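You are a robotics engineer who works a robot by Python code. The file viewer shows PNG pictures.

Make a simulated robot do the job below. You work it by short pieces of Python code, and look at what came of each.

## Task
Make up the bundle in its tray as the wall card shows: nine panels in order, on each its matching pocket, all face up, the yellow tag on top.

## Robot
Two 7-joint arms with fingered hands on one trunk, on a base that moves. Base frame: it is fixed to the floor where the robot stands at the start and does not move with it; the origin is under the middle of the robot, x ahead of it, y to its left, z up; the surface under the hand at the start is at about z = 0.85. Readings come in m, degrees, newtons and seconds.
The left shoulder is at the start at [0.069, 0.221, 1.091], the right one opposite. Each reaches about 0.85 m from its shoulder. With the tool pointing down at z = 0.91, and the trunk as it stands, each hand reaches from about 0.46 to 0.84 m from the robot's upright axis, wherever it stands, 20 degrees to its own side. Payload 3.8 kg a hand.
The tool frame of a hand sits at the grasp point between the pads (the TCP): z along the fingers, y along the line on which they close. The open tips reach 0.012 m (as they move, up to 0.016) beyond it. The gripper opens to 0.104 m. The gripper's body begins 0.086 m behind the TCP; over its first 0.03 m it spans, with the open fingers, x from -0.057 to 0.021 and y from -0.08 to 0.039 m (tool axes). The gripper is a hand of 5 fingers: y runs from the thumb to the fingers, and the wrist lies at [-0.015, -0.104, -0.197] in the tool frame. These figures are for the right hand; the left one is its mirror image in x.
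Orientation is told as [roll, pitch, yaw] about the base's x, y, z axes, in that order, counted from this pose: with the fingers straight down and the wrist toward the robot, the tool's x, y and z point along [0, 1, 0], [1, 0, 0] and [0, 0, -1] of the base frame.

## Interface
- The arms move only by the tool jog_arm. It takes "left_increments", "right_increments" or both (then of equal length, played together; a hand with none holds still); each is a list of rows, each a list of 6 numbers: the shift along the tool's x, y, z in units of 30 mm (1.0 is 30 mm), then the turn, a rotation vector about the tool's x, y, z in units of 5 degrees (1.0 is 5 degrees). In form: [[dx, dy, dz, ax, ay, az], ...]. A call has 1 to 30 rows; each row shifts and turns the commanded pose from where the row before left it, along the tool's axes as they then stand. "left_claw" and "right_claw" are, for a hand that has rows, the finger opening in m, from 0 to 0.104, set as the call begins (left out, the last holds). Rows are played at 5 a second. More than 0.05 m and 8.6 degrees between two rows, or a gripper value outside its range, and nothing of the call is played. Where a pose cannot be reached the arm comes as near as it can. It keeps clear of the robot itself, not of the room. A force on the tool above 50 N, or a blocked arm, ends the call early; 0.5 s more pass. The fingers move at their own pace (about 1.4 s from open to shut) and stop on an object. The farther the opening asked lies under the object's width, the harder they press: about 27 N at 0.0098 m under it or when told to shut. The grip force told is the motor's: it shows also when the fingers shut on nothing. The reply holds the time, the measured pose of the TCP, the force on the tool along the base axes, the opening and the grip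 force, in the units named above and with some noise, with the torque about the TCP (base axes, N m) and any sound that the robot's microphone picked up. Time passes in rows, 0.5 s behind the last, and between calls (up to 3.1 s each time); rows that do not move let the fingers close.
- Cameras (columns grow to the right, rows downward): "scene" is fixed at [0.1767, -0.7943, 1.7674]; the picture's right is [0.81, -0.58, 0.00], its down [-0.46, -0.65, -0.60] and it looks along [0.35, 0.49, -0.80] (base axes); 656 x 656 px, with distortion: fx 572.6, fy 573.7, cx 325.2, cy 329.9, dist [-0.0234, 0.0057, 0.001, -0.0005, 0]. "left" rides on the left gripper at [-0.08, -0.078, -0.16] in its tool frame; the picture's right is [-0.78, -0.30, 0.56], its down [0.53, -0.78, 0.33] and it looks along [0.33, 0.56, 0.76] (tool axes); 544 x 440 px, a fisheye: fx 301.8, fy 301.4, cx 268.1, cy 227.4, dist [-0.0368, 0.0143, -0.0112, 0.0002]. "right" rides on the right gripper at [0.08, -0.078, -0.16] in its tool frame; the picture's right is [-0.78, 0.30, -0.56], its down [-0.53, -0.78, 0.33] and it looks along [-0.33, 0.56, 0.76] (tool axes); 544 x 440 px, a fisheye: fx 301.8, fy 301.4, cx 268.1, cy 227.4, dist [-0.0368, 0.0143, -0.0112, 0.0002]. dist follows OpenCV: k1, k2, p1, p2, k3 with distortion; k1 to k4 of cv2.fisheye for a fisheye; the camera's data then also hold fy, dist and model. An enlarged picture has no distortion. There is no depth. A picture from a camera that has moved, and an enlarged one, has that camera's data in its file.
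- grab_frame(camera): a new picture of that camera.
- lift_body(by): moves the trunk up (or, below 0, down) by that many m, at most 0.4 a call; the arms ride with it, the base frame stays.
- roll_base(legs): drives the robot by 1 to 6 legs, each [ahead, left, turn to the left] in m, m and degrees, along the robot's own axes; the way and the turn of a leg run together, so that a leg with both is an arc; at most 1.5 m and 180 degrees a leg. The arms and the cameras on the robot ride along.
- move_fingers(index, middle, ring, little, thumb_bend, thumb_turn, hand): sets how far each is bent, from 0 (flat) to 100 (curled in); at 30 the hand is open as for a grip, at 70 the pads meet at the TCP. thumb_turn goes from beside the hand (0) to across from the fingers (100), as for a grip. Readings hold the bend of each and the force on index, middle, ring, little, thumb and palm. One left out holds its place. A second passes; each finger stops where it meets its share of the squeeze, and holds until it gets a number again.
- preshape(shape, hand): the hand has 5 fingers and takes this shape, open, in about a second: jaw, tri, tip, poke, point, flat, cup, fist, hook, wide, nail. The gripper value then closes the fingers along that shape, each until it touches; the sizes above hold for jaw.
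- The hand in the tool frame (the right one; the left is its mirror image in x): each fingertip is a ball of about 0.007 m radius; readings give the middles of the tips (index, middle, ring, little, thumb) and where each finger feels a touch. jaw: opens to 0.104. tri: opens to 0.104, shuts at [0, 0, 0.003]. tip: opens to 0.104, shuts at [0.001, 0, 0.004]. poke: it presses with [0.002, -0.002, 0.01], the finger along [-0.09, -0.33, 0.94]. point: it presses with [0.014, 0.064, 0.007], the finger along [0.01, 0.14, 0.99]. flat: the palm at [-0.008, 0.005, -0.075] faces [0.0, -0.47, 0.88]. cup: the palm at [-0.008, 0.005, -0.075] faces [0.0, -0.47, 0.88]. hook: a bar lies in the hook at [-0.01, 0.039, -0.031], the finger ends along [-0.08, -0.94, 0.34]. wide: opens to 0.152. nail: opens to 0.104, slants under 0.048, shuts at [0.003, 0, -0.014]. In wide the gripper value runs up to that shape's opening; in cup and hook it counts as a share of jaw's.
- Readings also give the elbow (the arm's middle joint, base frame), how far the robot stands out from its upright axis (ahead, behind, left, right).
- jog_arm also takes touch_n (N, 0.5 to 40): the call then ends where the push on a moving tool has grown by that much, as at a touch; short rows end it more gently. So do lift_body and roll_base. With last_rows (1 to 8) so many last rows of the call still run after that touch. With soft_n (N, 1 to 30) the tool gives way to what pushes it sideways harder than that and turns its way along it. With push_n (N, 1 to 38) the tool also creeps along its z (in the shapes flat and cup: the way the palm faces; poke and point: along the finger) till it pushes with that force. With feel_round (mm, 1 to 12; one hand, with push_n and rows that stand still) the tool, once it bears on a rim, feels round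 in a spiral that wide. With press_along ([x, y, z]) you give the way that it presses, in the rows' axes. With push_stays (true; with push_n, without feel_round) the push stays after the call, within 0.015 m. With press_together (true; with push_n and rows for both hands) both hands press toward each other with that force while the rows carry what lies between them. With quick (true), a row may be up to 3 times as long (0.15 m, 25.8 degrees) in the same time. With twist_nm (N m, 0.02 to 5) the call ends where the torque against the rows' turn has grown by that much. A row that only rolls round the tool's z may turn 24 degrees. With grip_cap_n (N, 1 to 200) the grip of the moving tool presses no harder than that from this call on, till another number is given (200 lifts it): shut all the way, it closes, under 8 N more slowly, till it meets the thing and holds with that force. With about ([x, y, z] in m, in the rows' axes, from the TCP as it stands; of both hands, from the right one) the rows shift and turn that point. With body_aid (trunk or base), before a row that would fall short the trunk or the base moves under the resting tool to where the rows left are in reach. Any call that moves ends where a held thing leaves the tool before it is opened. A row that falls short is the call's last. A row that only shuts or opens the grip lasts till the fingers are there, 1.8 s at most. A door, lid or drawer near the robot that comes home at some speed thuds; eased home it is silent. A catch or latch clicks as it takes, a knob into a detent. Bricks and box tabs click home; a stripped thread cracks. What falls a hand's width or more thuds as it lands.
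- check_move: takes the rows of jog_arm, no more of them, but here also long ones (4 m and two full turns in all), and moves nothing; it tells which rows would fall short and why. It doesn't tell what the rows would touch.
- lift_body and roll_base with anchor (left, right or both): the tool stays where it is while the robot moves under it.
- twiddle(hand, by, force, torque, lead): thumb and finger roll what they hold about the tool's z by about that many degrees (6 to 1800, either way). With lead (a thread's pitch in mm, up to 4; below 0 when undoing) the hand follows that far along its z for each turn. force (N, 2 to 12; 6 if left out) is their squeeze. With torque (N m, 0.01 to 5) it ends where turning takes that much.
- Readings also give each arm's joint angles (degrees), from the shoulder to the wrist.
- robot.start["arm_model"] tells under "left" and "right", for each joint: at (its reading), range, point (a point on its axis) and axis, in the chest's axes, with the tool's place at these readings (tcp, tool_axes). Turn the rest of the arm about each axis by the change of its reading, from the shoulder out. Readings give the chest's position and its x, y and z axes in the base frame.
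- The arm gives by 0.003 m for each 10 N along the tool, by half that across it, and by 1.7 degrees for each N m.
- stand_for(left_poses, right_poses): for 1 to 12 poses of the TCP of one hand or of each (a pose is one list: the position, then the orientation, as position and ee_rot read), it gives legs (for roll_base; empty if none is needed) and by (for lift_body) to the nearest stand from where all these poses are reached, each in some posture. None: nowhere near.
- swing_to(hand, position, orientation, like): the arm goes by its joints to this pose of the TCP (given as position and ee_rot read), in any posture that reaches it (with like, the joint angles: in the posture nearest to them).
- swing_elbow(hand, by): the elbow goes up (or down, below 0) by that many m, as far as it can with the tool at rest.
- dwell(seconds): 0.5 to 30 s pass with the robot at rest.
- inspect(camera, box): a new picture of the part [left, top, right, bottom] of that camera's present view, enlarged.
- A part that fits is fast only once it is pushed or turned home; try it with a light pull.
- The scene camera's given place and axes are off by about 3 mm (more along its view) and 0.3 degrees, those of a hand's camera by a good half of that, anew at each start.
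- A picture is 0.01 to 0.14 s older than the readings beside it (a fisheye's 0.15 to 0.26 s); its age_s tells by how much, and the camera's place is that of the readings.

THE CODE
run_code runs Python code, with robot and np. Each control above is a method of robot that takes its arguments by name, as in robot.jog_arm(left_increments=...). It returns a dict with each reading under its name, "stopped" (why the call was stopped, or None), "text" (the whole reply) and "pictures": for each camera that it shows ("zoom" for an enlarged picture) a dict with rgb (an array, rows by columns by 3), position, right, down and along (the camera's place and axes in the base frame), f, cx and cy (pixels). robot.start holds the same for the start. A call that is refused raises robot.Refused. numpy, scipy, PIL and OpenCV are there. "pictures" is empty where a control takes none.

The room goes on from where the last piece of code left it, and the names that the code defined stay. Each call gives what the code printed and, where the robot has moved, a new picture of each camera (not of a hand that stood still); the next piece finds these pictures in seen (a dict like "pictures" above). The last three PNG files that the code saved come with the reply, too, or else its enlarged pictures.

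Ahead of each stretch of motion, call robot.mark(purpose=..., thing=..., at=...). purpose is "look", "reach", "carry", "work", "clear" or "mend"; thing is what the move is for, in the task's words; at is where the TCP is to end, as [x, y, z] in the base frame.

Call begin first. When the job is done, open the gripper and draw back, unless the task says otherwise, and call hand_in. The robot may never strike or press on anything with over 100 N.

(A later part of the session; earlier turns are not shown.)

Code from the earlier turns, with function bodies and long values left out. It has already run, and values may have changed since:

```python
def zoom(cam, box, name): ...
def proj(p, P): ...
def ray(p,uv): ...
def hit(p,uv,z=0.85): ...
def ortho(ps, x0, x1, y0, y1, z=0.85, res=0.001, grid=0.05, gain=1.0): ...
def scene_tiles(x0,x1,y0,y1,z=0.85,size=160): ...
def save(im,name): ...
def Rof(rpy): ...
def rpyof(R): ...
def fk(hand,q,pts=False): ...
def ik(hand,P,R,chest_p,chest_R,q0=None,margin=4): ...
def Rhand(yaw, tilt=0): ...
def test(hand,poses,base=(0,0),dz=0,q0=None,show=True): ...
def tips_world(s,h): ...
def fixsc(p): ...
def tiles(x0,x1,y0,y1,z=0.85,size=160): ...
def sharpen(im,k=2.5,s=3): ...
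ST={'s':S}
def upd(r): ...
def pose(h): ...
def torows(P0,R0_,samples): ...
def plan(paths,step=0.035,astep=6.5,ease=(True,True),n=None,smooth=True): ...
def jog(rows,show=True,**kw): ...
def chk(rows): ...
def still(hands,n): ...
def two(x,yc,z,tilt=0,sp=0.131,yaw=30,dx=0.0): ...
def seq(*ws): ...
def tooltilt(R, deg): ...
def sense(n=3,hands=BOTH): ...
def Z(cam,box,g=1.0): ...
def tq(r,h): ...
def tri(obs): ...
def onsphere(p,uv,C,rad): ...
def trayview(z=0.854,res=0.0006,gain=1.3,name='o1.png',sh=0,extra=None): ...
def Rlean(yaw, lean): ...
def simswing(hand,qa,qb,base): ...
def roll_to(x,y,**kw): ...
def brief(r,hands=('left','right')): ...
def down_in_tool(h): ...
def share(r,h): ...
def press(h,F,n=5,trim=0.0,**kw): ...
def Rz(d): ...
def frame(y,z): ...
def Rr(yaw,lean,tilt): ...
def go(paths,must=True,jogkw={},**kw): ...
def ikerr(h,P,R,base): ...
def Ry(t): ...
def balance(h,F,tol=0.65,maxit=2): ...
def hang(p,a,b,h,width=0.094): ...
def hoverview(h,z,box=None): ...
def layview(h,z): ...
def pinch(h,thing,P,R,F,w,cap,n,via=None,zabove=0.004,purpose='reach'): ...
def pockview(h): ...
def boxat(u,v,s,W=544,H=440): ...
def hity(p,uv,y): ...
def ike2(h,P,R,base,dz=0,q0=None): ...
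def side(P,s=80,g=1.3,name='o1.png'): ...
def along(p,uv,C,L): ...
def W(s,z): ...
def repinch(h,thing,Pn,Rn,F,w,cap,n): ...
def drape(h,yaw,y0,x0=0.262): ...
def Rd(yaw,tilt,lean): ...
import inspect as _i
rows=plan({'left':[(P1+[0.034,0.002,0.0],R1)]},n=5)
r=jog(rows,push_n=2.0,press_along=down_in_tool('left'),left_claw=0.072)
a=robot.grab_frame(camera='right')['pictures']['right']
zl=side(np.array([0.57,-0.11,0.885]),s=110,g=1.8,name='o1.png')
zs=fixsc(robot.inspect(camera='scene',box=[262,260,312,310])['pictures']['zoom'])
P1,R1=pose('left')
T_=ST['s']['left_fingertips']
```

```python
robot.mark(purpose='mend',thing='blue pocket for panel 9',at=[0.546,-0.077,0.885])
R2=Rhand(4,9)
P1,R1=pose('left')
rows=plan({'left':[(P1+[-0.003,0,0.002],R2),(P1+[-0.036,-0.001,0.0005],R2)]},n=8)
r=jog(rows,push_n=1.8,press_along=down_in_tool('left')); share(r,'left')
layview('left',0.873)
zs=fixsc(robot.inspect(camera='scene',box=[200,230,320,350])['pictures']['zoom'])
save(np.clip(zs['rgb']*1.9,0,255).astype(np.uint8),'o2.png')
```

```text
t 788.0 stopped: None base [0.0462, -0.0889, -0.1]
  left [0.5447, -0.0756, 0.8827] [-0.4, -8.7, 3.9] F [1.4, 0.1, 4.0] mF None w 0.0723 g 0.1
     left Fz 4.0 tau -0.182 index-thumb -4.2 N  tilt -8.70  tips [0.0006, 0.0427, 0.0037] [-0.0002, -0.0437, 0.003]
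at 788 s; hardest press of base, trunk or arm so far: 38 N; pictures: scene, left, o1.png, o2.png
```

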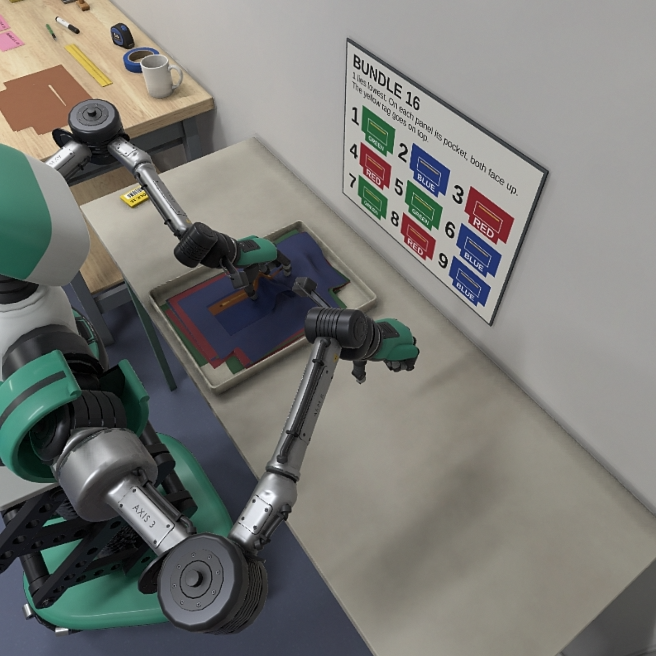

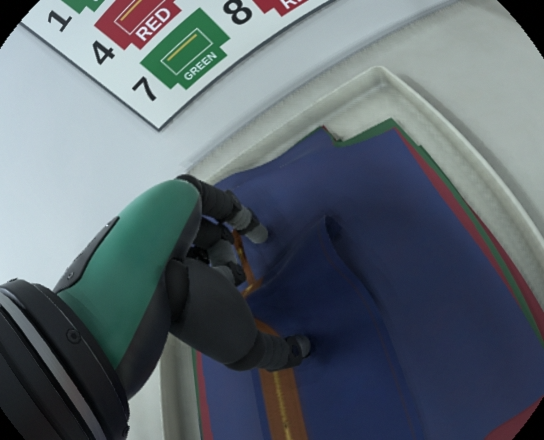

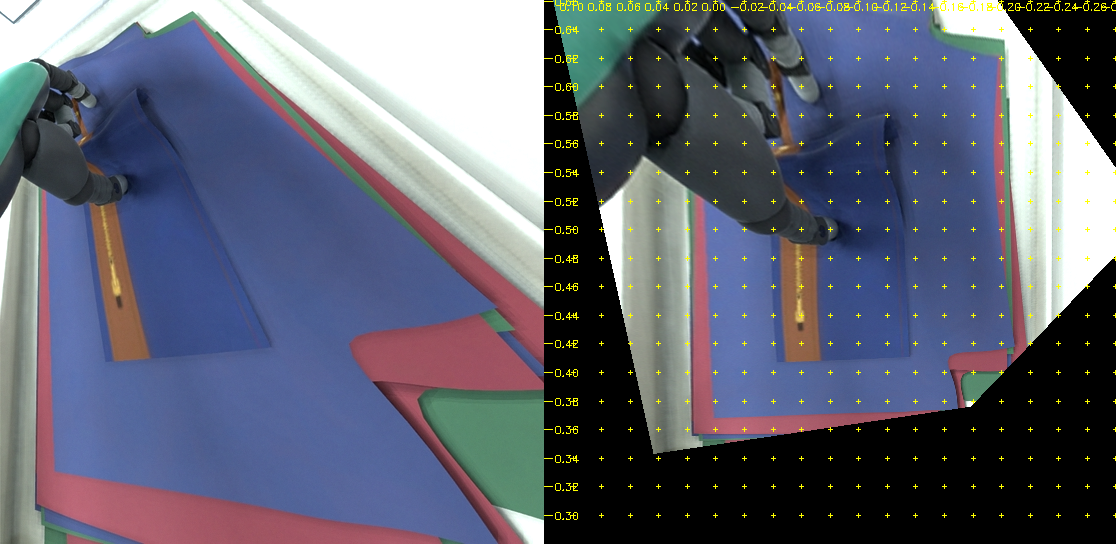

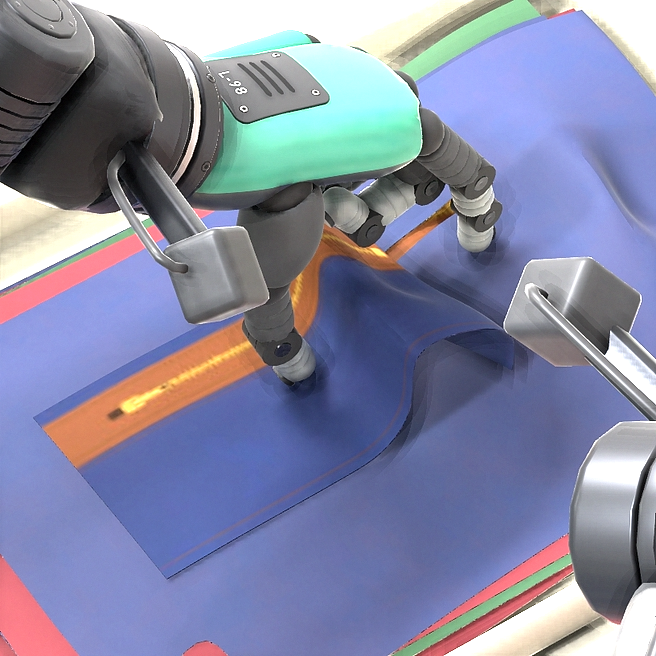

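```python
zl=side(np.array([0.555,-0.10,0.885]),s=130,g=1.9,name='o1.png')
zs=fixsc(robot.inspect(camera='scene',box=[250,262,305,317])['pictures']['zoom'])
save(sharpen(np.clip(zs['rgb']*2.2,0,255).astype(np.uint8),1),'o2.png')
```

```text
at 788 s; hardest press of base, trunk or arm so far: 38 N; pictures: o1.png, o2.png
```

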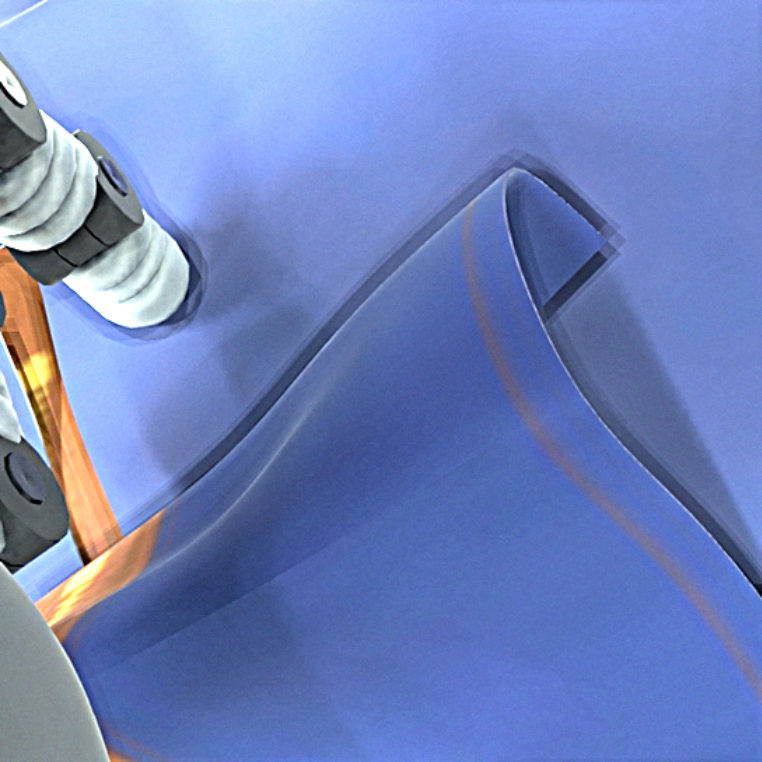

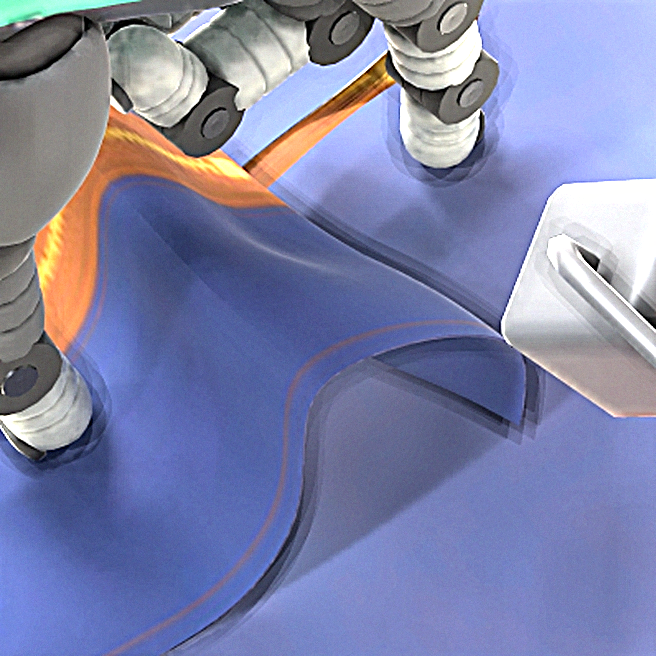

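```python
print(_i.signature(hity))
X,e=tri([(zl,(606/1.4,244/1.4)),(zs,(520,424))]); print(X,e)
for uv in [(200,632),(270,560),(303,490),(308,410),(340,368),(400,345),(470,336),(510,342),(526,370),(520,424)]:
    print(np.round(hity(zs,uv,X[1]),3),end=' ')
print()
for uv in [(760,595),(660,480),(580,385),(530,290),(506,210),(515,170),(560,195),(606,244)]:
    print(np.round(hity(zl,(uv[0]/1.4,uv[1]/1.4),X[1]),3),end=' ')
```

```text
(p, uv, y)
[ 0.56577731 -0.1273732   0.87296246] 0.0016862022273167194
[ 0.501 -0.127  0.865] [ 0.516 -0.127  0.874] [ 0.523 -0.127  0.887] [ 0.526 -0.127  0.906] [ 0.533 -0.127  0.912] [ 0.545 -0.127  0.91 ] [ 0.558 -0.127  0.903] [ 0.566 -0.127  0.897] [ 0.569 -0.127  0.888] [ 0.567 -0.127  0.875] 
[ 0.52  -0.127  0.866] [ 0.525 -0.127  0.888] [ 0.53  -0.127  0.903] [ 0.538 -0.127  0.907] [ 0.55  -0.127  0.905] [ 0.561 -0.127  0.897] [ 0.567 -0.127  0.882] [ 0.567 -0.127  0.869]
at 788 s; hardest press of base, trunk or arm so far: 38 N; pictures: none, as the robot has not moved
```

```python
P1,R1=pose('left'); tt=np.array(ST['s']['left_fingertips'][4]); th=P1+R1@tt; print(th)
def bythumb(p,R): return (np.array(p)-R@tt,R)
path=[bythumb(th+[-0.006,0,0.0008],Rhand(4,16)),bythumb(th+[-0.02,0,0.0],Rhand(4,22)),bythumb(th+[-0.043,0.001,-0.001],Rhand(4,22))]
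rows=plan({'left':path},n=10); print(chk(rows)[:200])
robot.mark(purpose='mend',thing='blue pocket for panel 9',at=[float(v) for v in path[-1][0]])
r=jog(rows,push_n=1.8,press_along=down_in_tool('left')); share(r,'left')
layview('left',0.872)
zs=fixsc(robot.inspect(camera='scene',box=[190,235,310,355])['pictures']['zoom'])
save(np.clip(zs['rgb']*1.9,0,255).astype(np.uint8),'o2.png')
```

```text
[ 0.50207039 -0.07872765  0.87312587]
every row is in reach
left fingertips at the last pose, as now bent (base frame): [[0.538, -0.072, 0.902], [0.475, -0.066, 0.933], [0.467, -0.05, 0.938], [0.464, -0.039, 0.943], [0.457, -0.078, 0.87]]
t 790.6 stopped: None base [0.0463, -0.0889, -0.1]
  left [0.4998, -0.0741, 0.8922] [-2.0, -22.2, 4.7] F [3.8, 1.2, 10.7] mF None w 0.0733 g 0.1
     left Fz 10.7 tau -0.278 index-thumb -6.6 N  tilt -22.20  tips [0.0006, 0.0427, 0.0037] [-0.0016, -0.0421, 0.0025]
at 791 s; hardest press of base, trunk or arm so far: 38 N; pictures: scene, left, o1.png, o2.png
```

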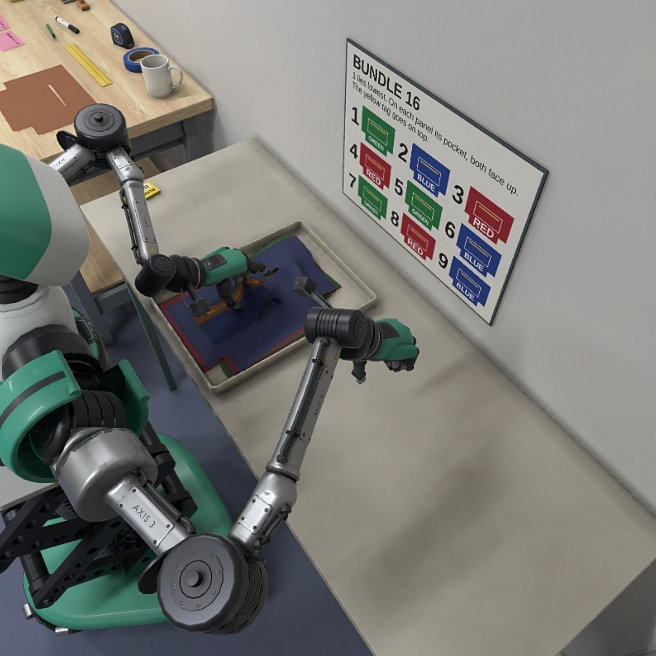

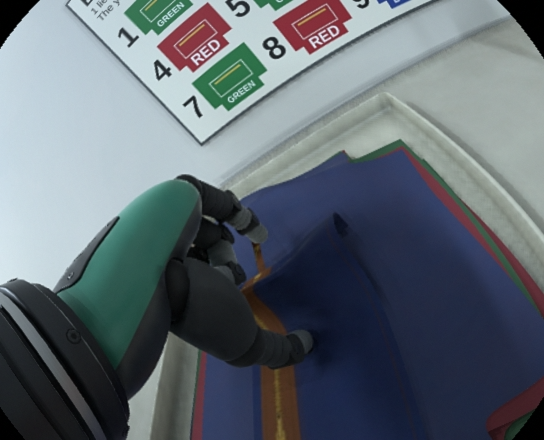

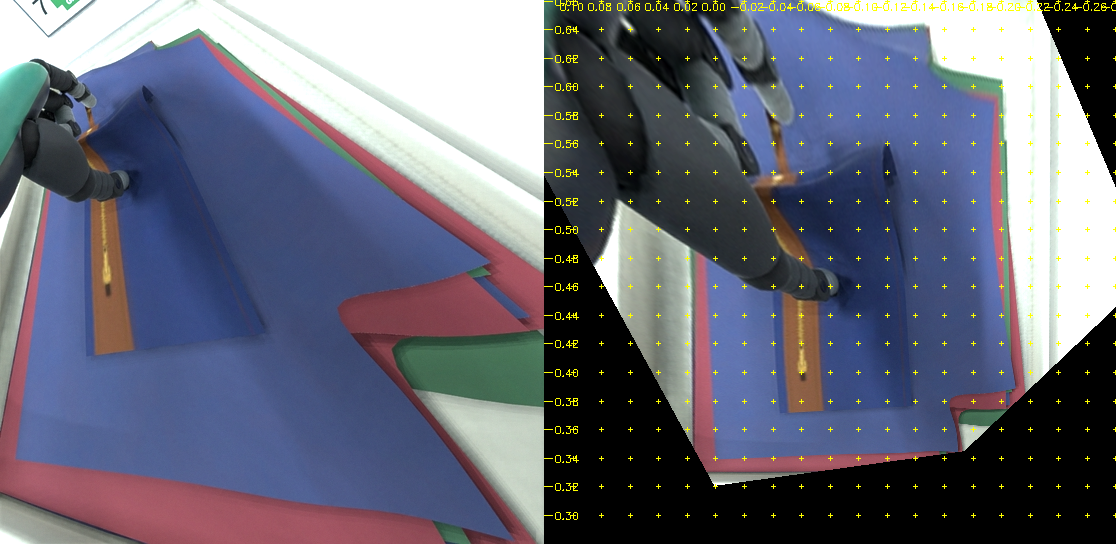

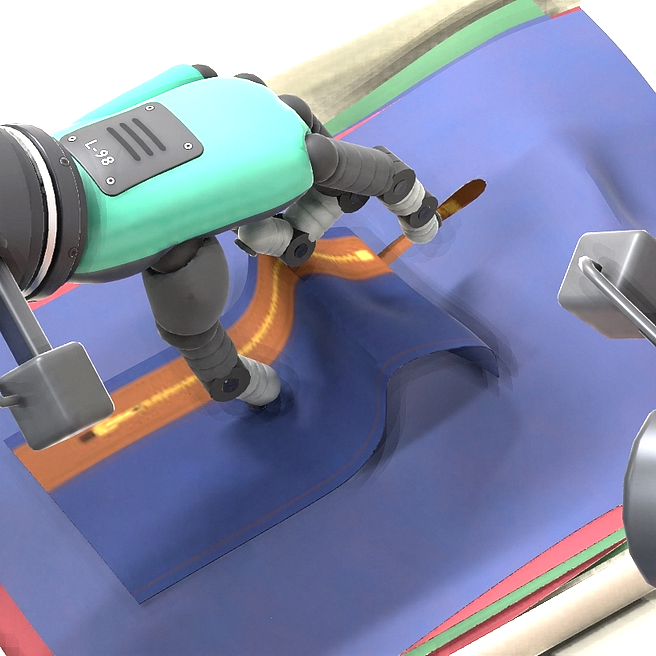

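```python
T=trayview(z=0.862,gain=1.6,name='o1.png')
zs=fixsc(robot.inspect(camera='scene',box=[140,280,270,410])['pictures']['zoom'])
save(np.clip(zs['rgb']*1.7,0,255).astype(np.uint8),'o2.png')
print(ST['s']['text'][:900])
```

```text
t: 790.6
left_position: [0.4998, -0.0741, 0.8922]
left_ee_rot: [-2.0, -22.2, 4.7]
left_contact_force: [3.8, 1.2, 10.7]
left_wrist_torque: [0.01, 0.28, 0.0]
left_gripper_width: 0.0733
left_grasp_force: 0.1
left_shape: tip
left_bend: [42.0, 93.0, 95.0, 96.0, 40.0, 100.0]
left_finger forces: [0.0, 0.0, 0.0, 0.0, 0.0, 0.0]
left_fingertips: [[0.0006, 0.0427, 0.0037], [0.0083, -0.0024, -0.0478], [0.0252, -0.0072, -0.0561], [0.036, -0.0076, -0.0625], [-0.0016, -0.0421, 0.0025]]
left_joint angles: [109.8, 29.0, -107.1, 135.1, 30.0, -97.9, 114.0]
left_elbow: [0.3861, 0.2468, 1.1155]
right_position: [0.55, -0.4179, 0.9895]
right_ee_rot: [0.0, 0.3, 0.1]
right_contact_force: [0.7, 0.6, 0.4]
right_wrist_torque: [0.0, 0.02, 0.02]
right_gripper_width: 0.0601
right_grasp_force: 0.1
right_shape: tip
right_bend: [47.0, 93.0, 95.0, 96.0, 47.0, 100.0]
right_finger forces: [0.0, 0.0, 0.1, 0.1, 0.1, 0.0]
righ
at 791 s; hardest press of base, trunk or arm so far: 38 N; pictures: o1.png, o2.png
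```

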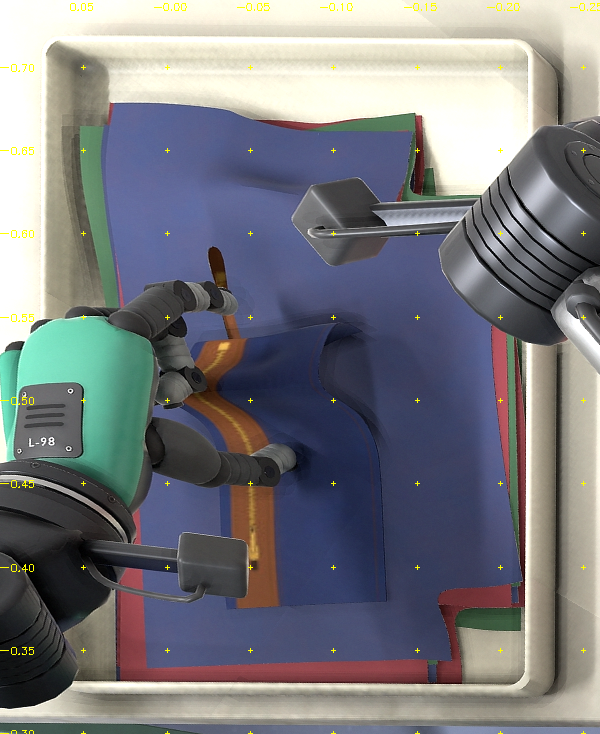

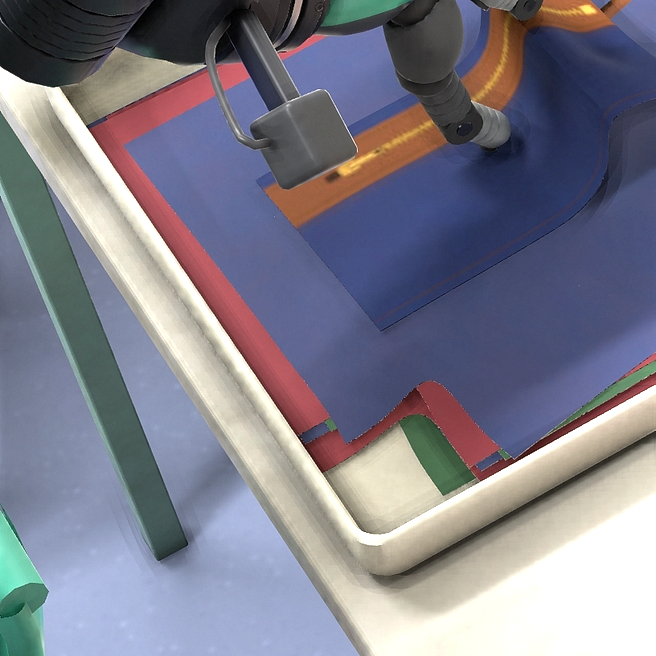

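```python
P1,R1=pose('left')
robot.mark(purpose='mend',thing='bundle in the tray',at=[float(v) for v in P1+[0.024,0,0]])
rows=plan({'left':[(P1+[0.024,0,0],R1)]},n=7)
r=jog(rows,push_n=9.5,press_along=down_in_tool('left')); share(r,'left')
T=trayview(z=0.862,gain=1.6,name='o1.png')
```

```text
t 792.5 stopped: None base [0.0462, -0.0889, -0.1]
  left [0.5182, -0.075, 0.8925] [-1.9, -21.6, 4.3] F [-2.6, 0.6, 9.6] mF None w 0.0733 g 0.1
     left Fz 9.6 tau -0.480 index-thumb -10.6 N  tilt -21.60  tips [0.0006, 0.0427, 0.0037] [-0.003, -0.0453, 0.0012]
at 793 s; hardest press of base, trunk or arm so far: 38 N; pictures: scene, left, o1.png
```

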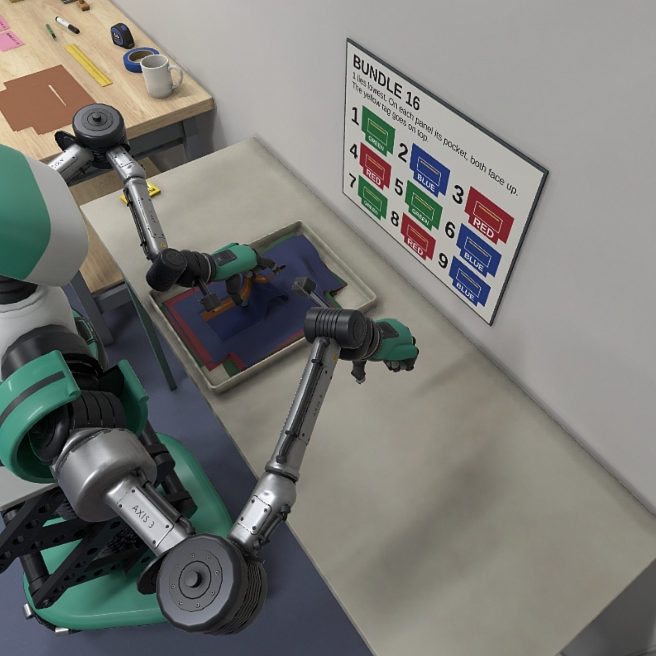

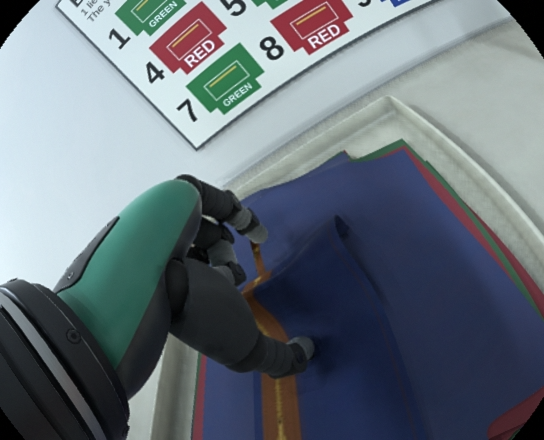

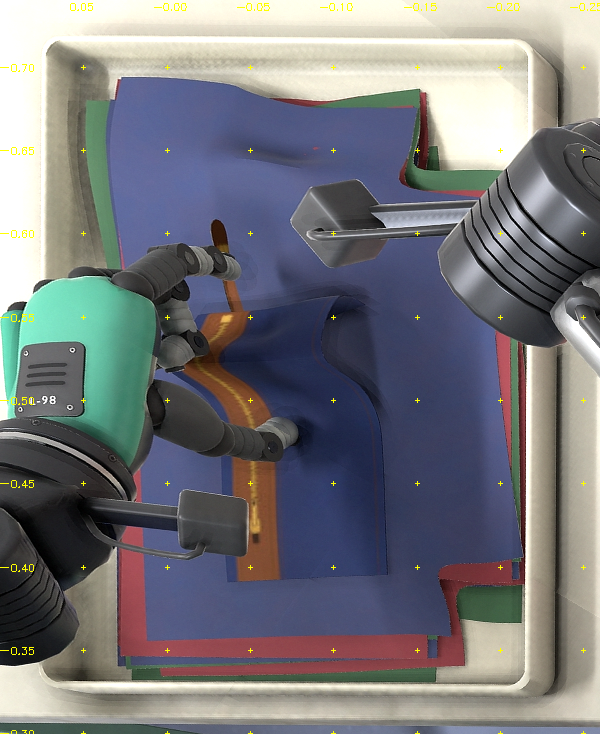

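```python
P1,R1=pose('left')
rows=plan({'left':[(P1+[0.009,0,0],R1)]},n=3)
r=jog(rows,push_n=9.5,press_along=down_in_tool('left'))
P1,R1=pose('left')
robot.mark(purpose='mend',thing='blue pocket for panel 9',at=[0.535,-0.079,0.91])
go({'left':[(P1+[-0.002,0,0.008],R1),((0.533,-0.079,0.908),Rhand(2,14))]},step=0.008,astep=4)
T=trayview(z=0.865,gain=1.6,name='o1.png')
zl=side(np.array([0.54,-0.10,0.885]),s=150,g=1.9,name='o2.png')
zs=fixsc(robot.inspect(camera='scene',box=[240,255,305,320])['pictures']['zoom'])
save(sharpen(np.clip(zs['rgb']*2.2,0,255).astype(np.uint8),1),'o3.png')
```

```text
t 793.9 stopped: None base [0.0462, -0.0889, -0.1]
  left [0.5287, -0.0756, 0.8904] [-2.0, -21.8, 4.3] F [-3.8, 0.6, 9.1] mF None w 0.0696 g 0.0
t 795.6 stopped: None base [0.0462, -0.0889, -0.1]
  left [0.5351, -0.0767, 0.9044] [-0.5, -14.6, 2.3] F [0.1, -0.1, -0.4] mF None w 0.0739 g 0.1
at 796 s; hardest press of base, trunk or arm so far: 38 N; pictures: scene, left, o1.png, o2.png, o3.png
```

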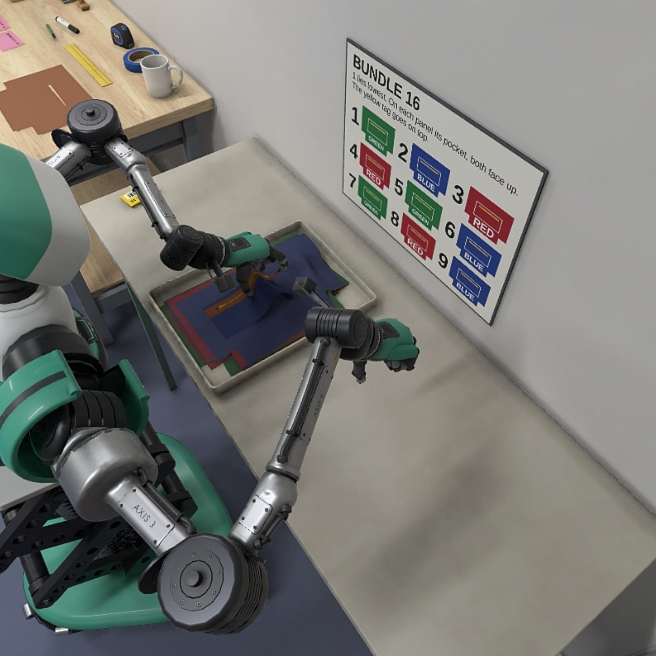

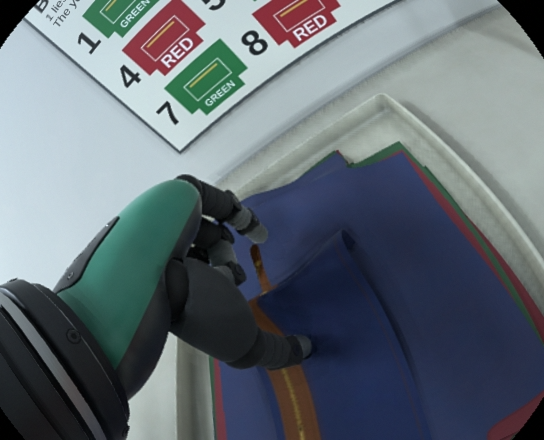

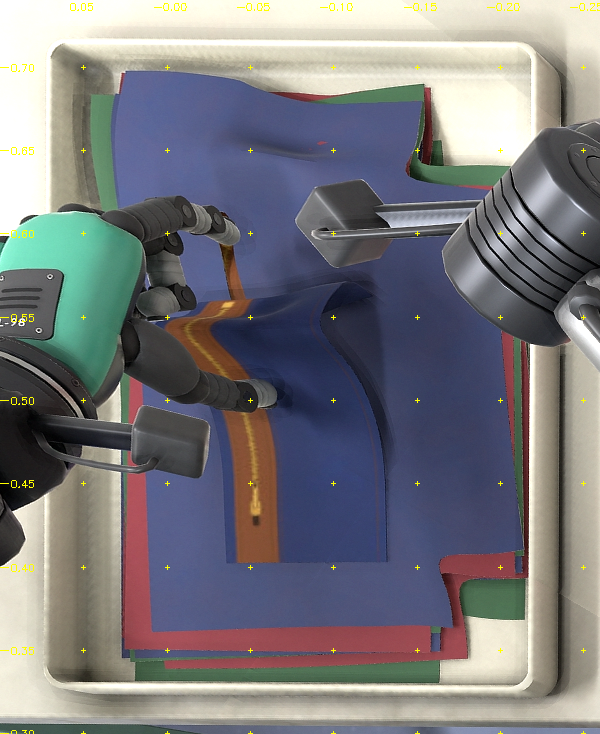

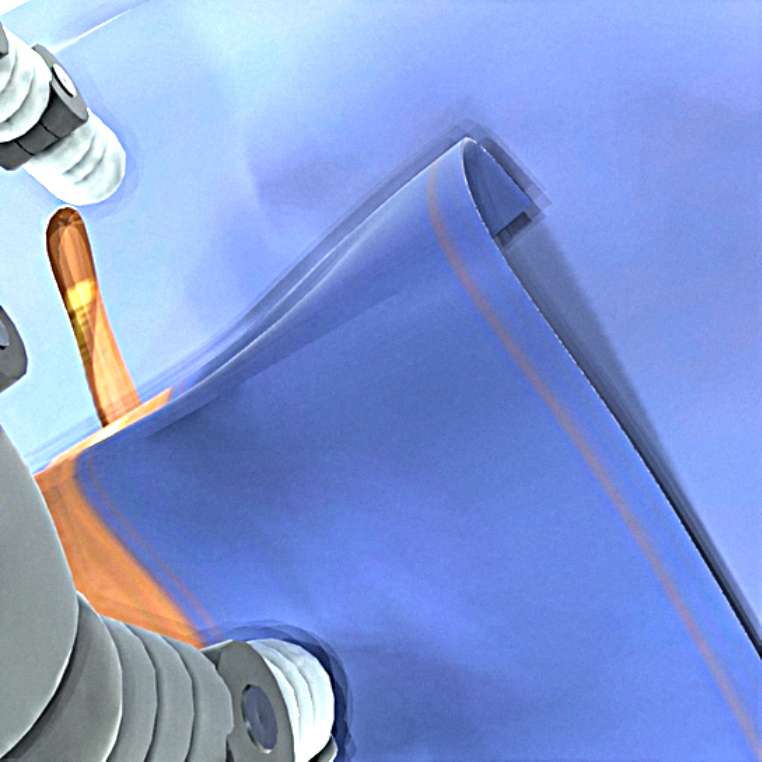

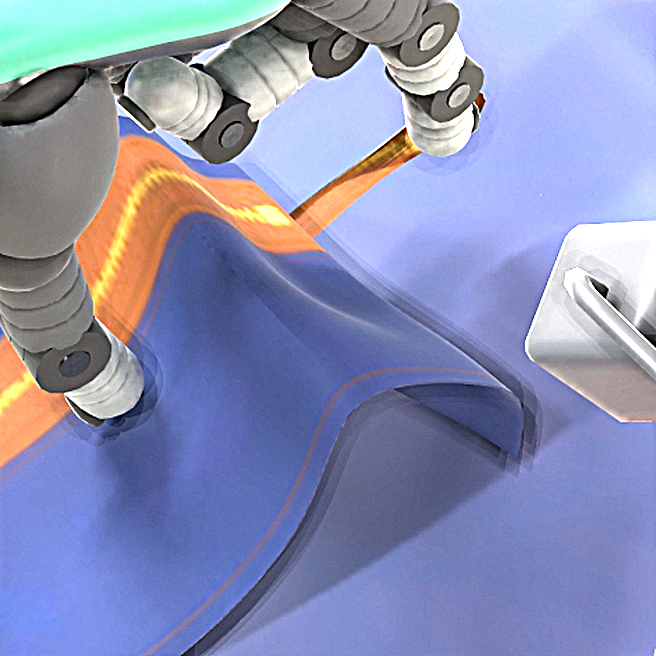

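```python
Pg=np.array([0.534,-0.082,0.897]); Rg=Rhand(1,6)
after=[((0.536,-0.082,0.925),Rhand(2,14)),((0.542,-0.081,0.94),Rhand(2,25)),((0.55,-0.08,0.932),Rhand(2,33))]
print(chk(plan({'left':[(Pg,Rg)]+after},step=0.01,astep=4))[:200])
robot.mark(purpose='mend',thing='blue pocket for panel 9',at=[0.55,-0.08,0.932])
rows=plan({'left':[(Pg,Rg)]},n=3); rows['left']+=[[0.]*6]*5
jog(rows,left_claw=0.0,grip_cap_n=5)
zs=fixsc(robot.inspect(camera='scene',box=[230,245,320,335])['pictures']['zoom'])
save(sharpen(np.clip(zs['rgb']*2.2,0,255).astype(np.uint8),1),'o1.png')
```

```text
every row is in reach
left fingertips at the last pose, as now bent (base frame): [[0.588, -0.08, 0.952], [0.521, -0.073, 0.971], [0.513, -0.057, 0.975], [0.509, -0.046, 0.979], [0.515, -0.083, 0.906]
t 797.7 stopped: None base [0.0462, -0.0889, -0.1]
  left [0.5327, -0.0834, 0.8976] [-0.1, -5.8, 0.8] F [0.3, -0.1, 0.0] mF [0.13, -0.01, -0.12] w 0.0208 g 0.0
at 798 s; hardest press of base, trunk or arm so far: 38 N; pictures: scene, left, o1.png
```

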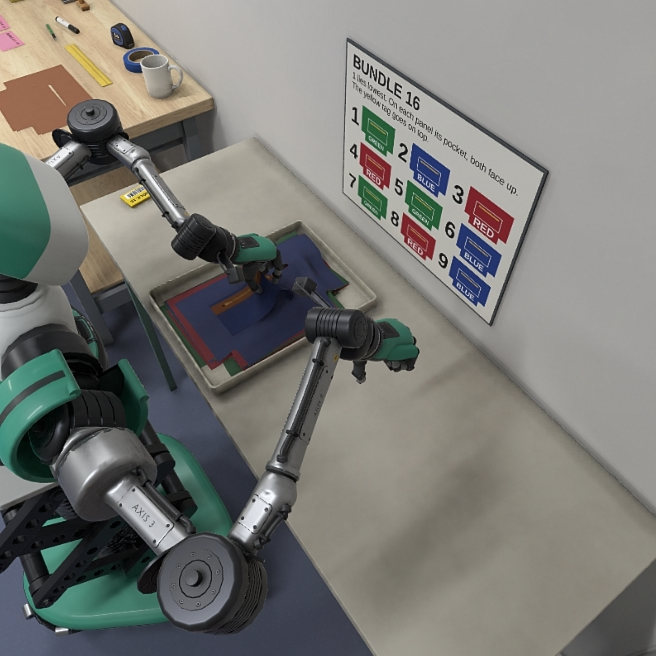

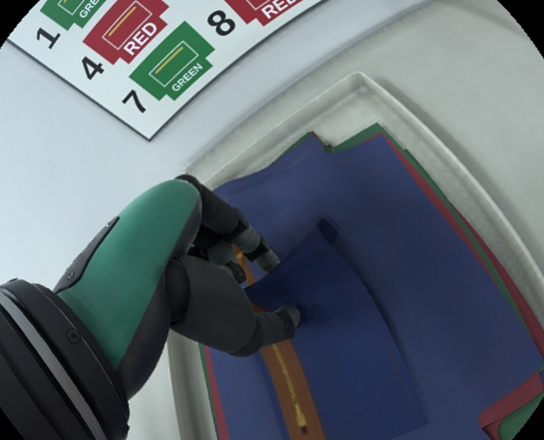

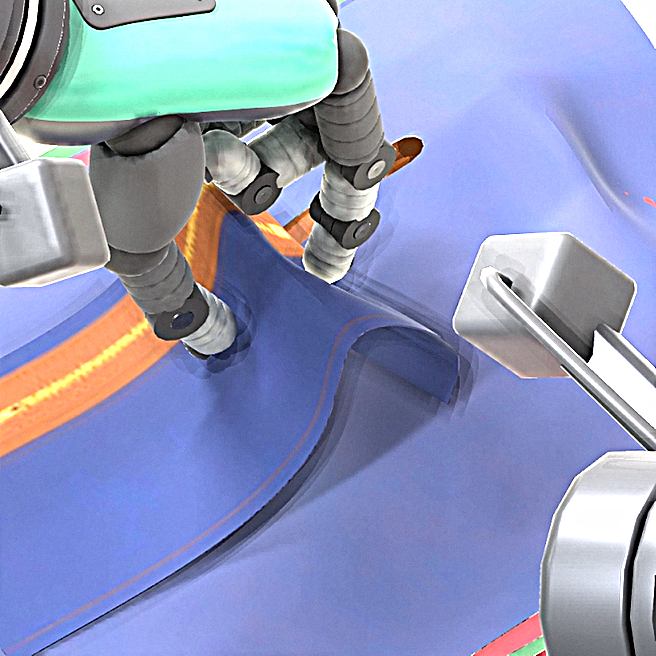

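```python
jog({'left':[[0.]*6]*2})
go({'left':after},step=0.009,astep=4)
layview('left',0.873)
zs=fixsc(robot.inspect(camera='scene',box=[215,230,325,340])['pictures']['zoom'])
save(sharpen(np.clip(zs['rgb']*2.0,0,255).astype(np.uint8),1),'o2.png')
```

```text
t 799.4 stopped: None base [0.0462, -0.0889, -0.1]
  left [0.5327, -0.0834, 0.8976] [-0.1, -5.8, 0.8] F [-1.1, 0.3, -0.1] mF [-0.18, -0.13, 0.1] w 0.0003 g 5.0
t 801.8 stopped: None base [0.0462, -0.0889, -0.1]
  left [0.5521, -0.0797, 0.9315] [-1.0, -33.3, 2.3] F [0.4, 0.0, 0.4] mF None w 0.0003 g 5.1
at 802 s; hardest press of base, trunk or arm so far: 38 N; pictures: scene, left, o1.png, o2.png
```

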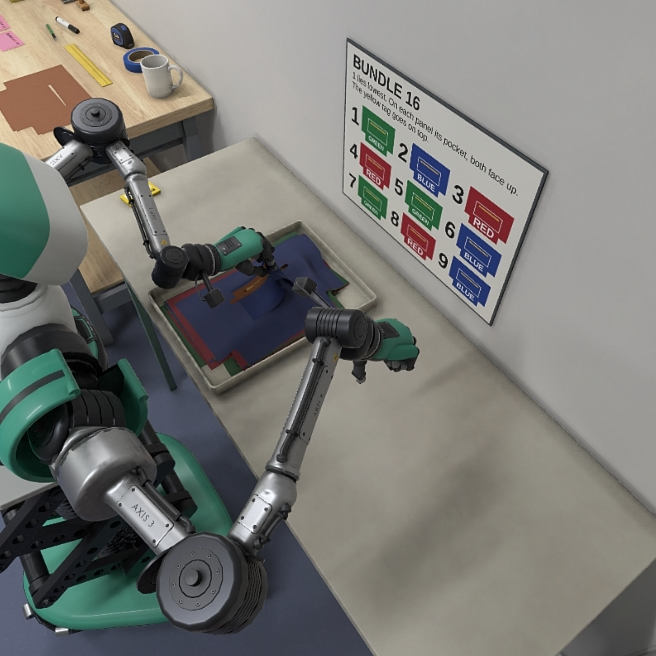

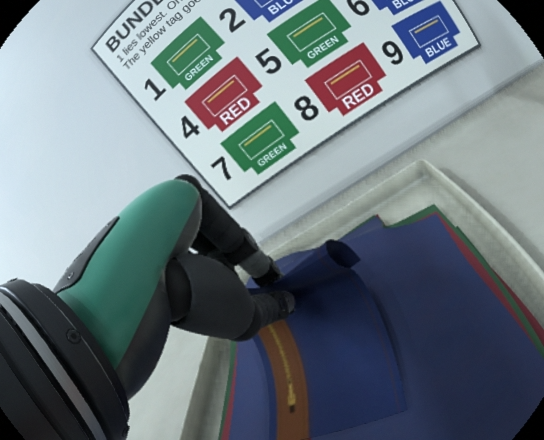

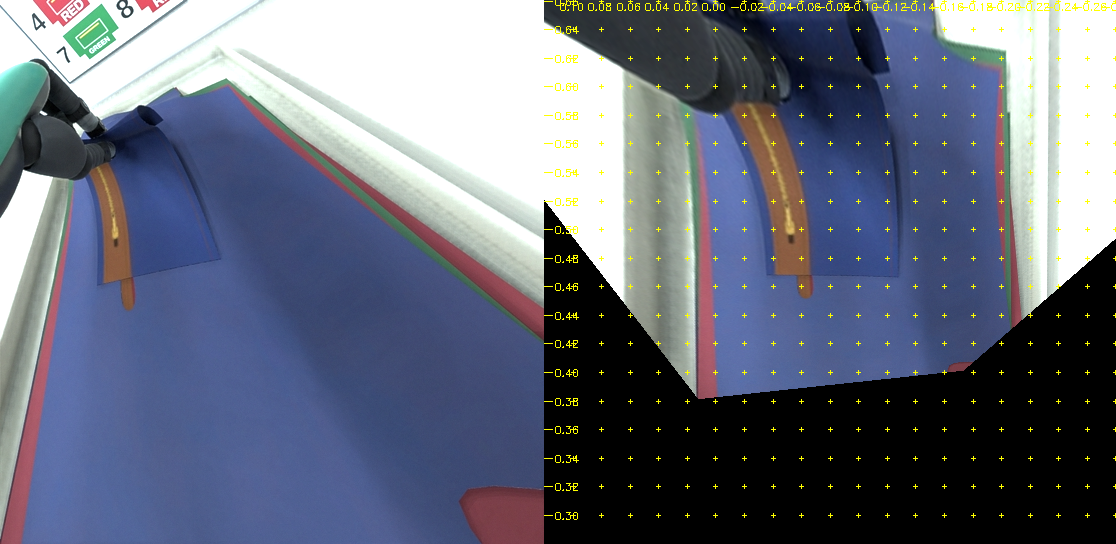

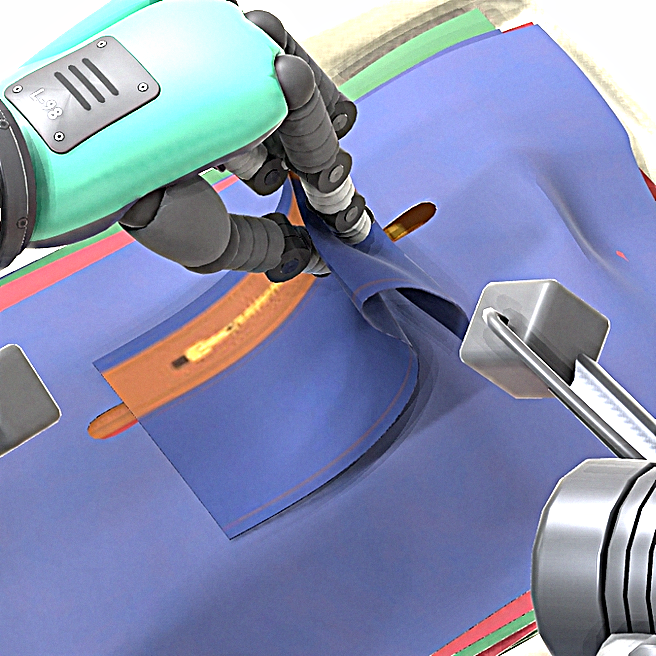

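```python
robot.mark(purpose='clear',thing='right hand, its part is done',at=[0.50,-0.55,1.0])
go({'right':[((0.50,-0.55,1.0),Rhand(0))]},step=0.035)
zl=side(np.array([0.565,-0.10,0.915]),s=150,g=2.0,name='o1.png')
zs=fixsc(robot.inspect(camera='scene',box=[240,240,315,315])['pictures']['zoom'])
save(sharpen(np.clip(zs['rgb']*2.2,0,255).astype(np.uint8),1),'o2.png')
```

```text
t 803.6 stopped: None base [0.0462, -0.0889, -0.1]
  right [0.4993, -0.5526, 1.0002] [0.1, 0.3, 0.2] F [-0.4, 0.1, 0.6] mF None w 0.0601 g 0.0
at 804 s; hardest press of base, trunk or arm so far: 38 N; pictures: scene, right, o1.png, o2.png
```

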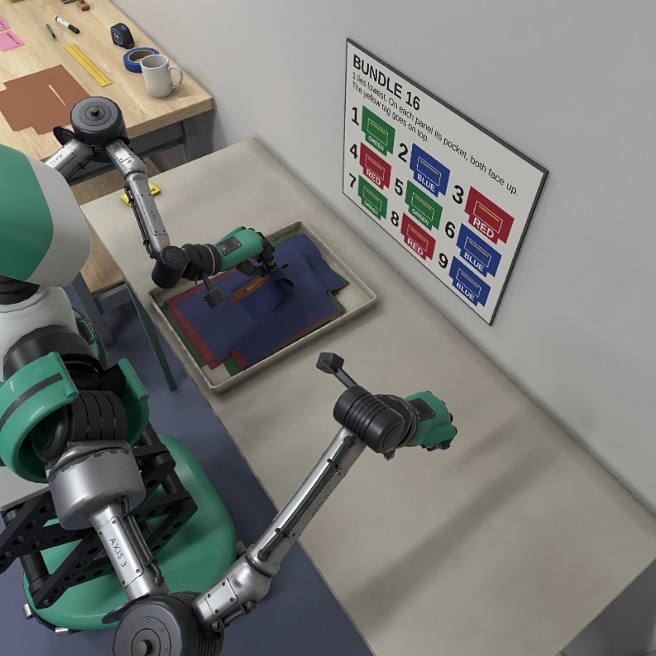

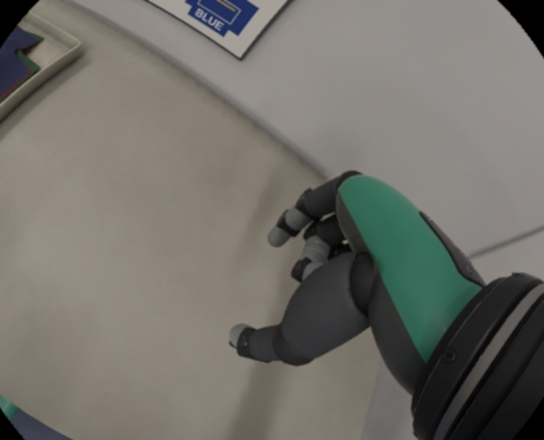

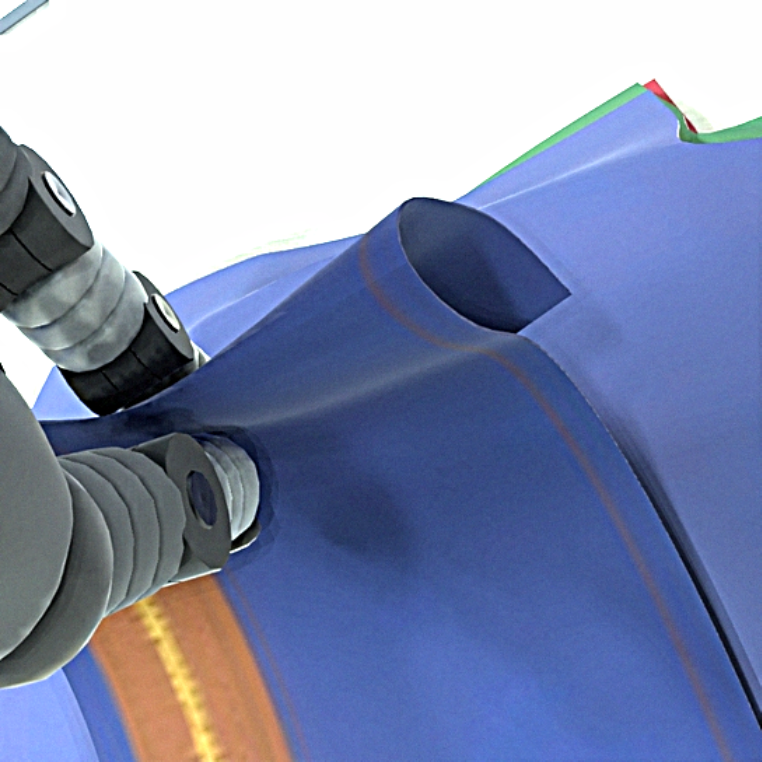

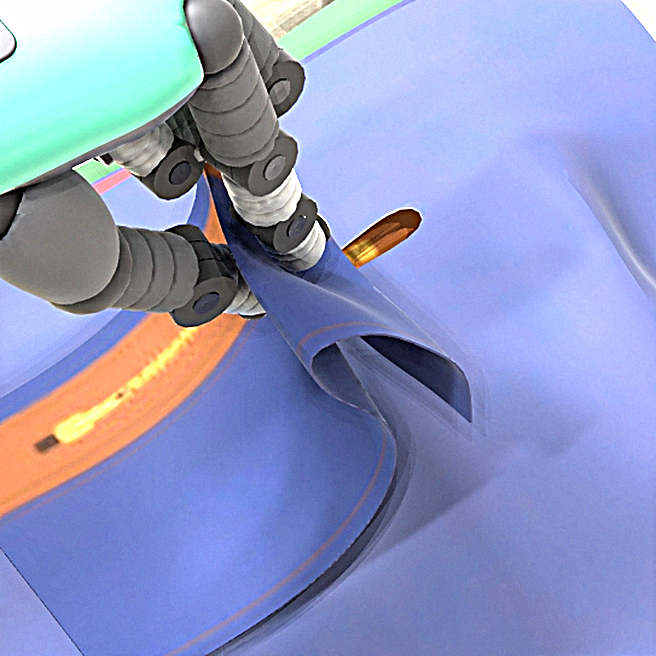

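```python
X,e=tri([(zl,(571/1.4,293/1.4)),(zs,(471,422))]); print(X,e)
for uv in [(240,636),(330,580),(385,500),(394,440),(360,408),(318,385),(315,355),(350,336),(410,340),(455,362),(470,385),(471,422)]:
    print(np.round(hity(zs,uv,X[1]),3)[[0,2]],end=' ')
print()
for uv in [(760,720),(640,470),(550,355),(470,320),(415,265),(400,205),(450,203),(510,232),(571,293)]:
    print(np.round(hity(zl,(uv[0]/1.4,uv[1]/1.4),X[1]),3)[[0,2]],end=' ')
```

```text
[ 0.56665883 -0.13075015  0.90562079] 0.0005620962927467577
[0.501 0.875] [0.526 0.878] [0.542 0.895] [0.546 0.914] [0.538 0.93 ] [0.528 0.944] [0.528 0.954] [0.537 0.954] [0.552 0.943] [0.564 0.929] [0.567 0.919] [0.567 0.906] 
[0.507 0.887] [0.535 0.9  ] [0.535 0.922] [0.517 0.944] [0.514 0.955] [0.524 0.956] [0.542 0.942] [0.56  0.923] [0.568 0.904]
at 804 s; hardest press of base, trunk or arm so far: 38 N; pictures: none, as the robot has not moved
```

```python
robot.mark(purpose='carry',thing='blue pocket for panel 9',at=[0.603,-0.079,0.892])
path=[((0.585,-0.079,0.938),Rhand(2,33)),((0.622,-0.078,0.934),Rhand(2,33)),((0.622,-0.078,0.918),Rhand(2,30)),((0.613,-0.078,0.904),Rhand(2,20)),((0.604,-0.079,0.893),Rhand(2,8))]
go({'left':path},step=0.01,astep=3.5)
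layview('left',0.875)
zs=fixsc(robot.inspect(camera='scene',box=[235,225,335,325])['pictures']['zoom'])
save(sharpen(np.clip(zs['rgb']*2.0,0,255).astype(np.uint8),1),'o2.png')
```

```text
t 807.5 stopped: None base [0.0462, -0.0889, -0.1]
  left [0.6051, -0.0801, 0.8928] [-0.5, -7.8, 2.1] F [-0.7, -0.2, 0.5] mF None w 0.0003 g 5.0
at 808 s; hardest press of base, trunk or arm so far: 38 N; pictures: scene, left, o1.png, o2.png
```

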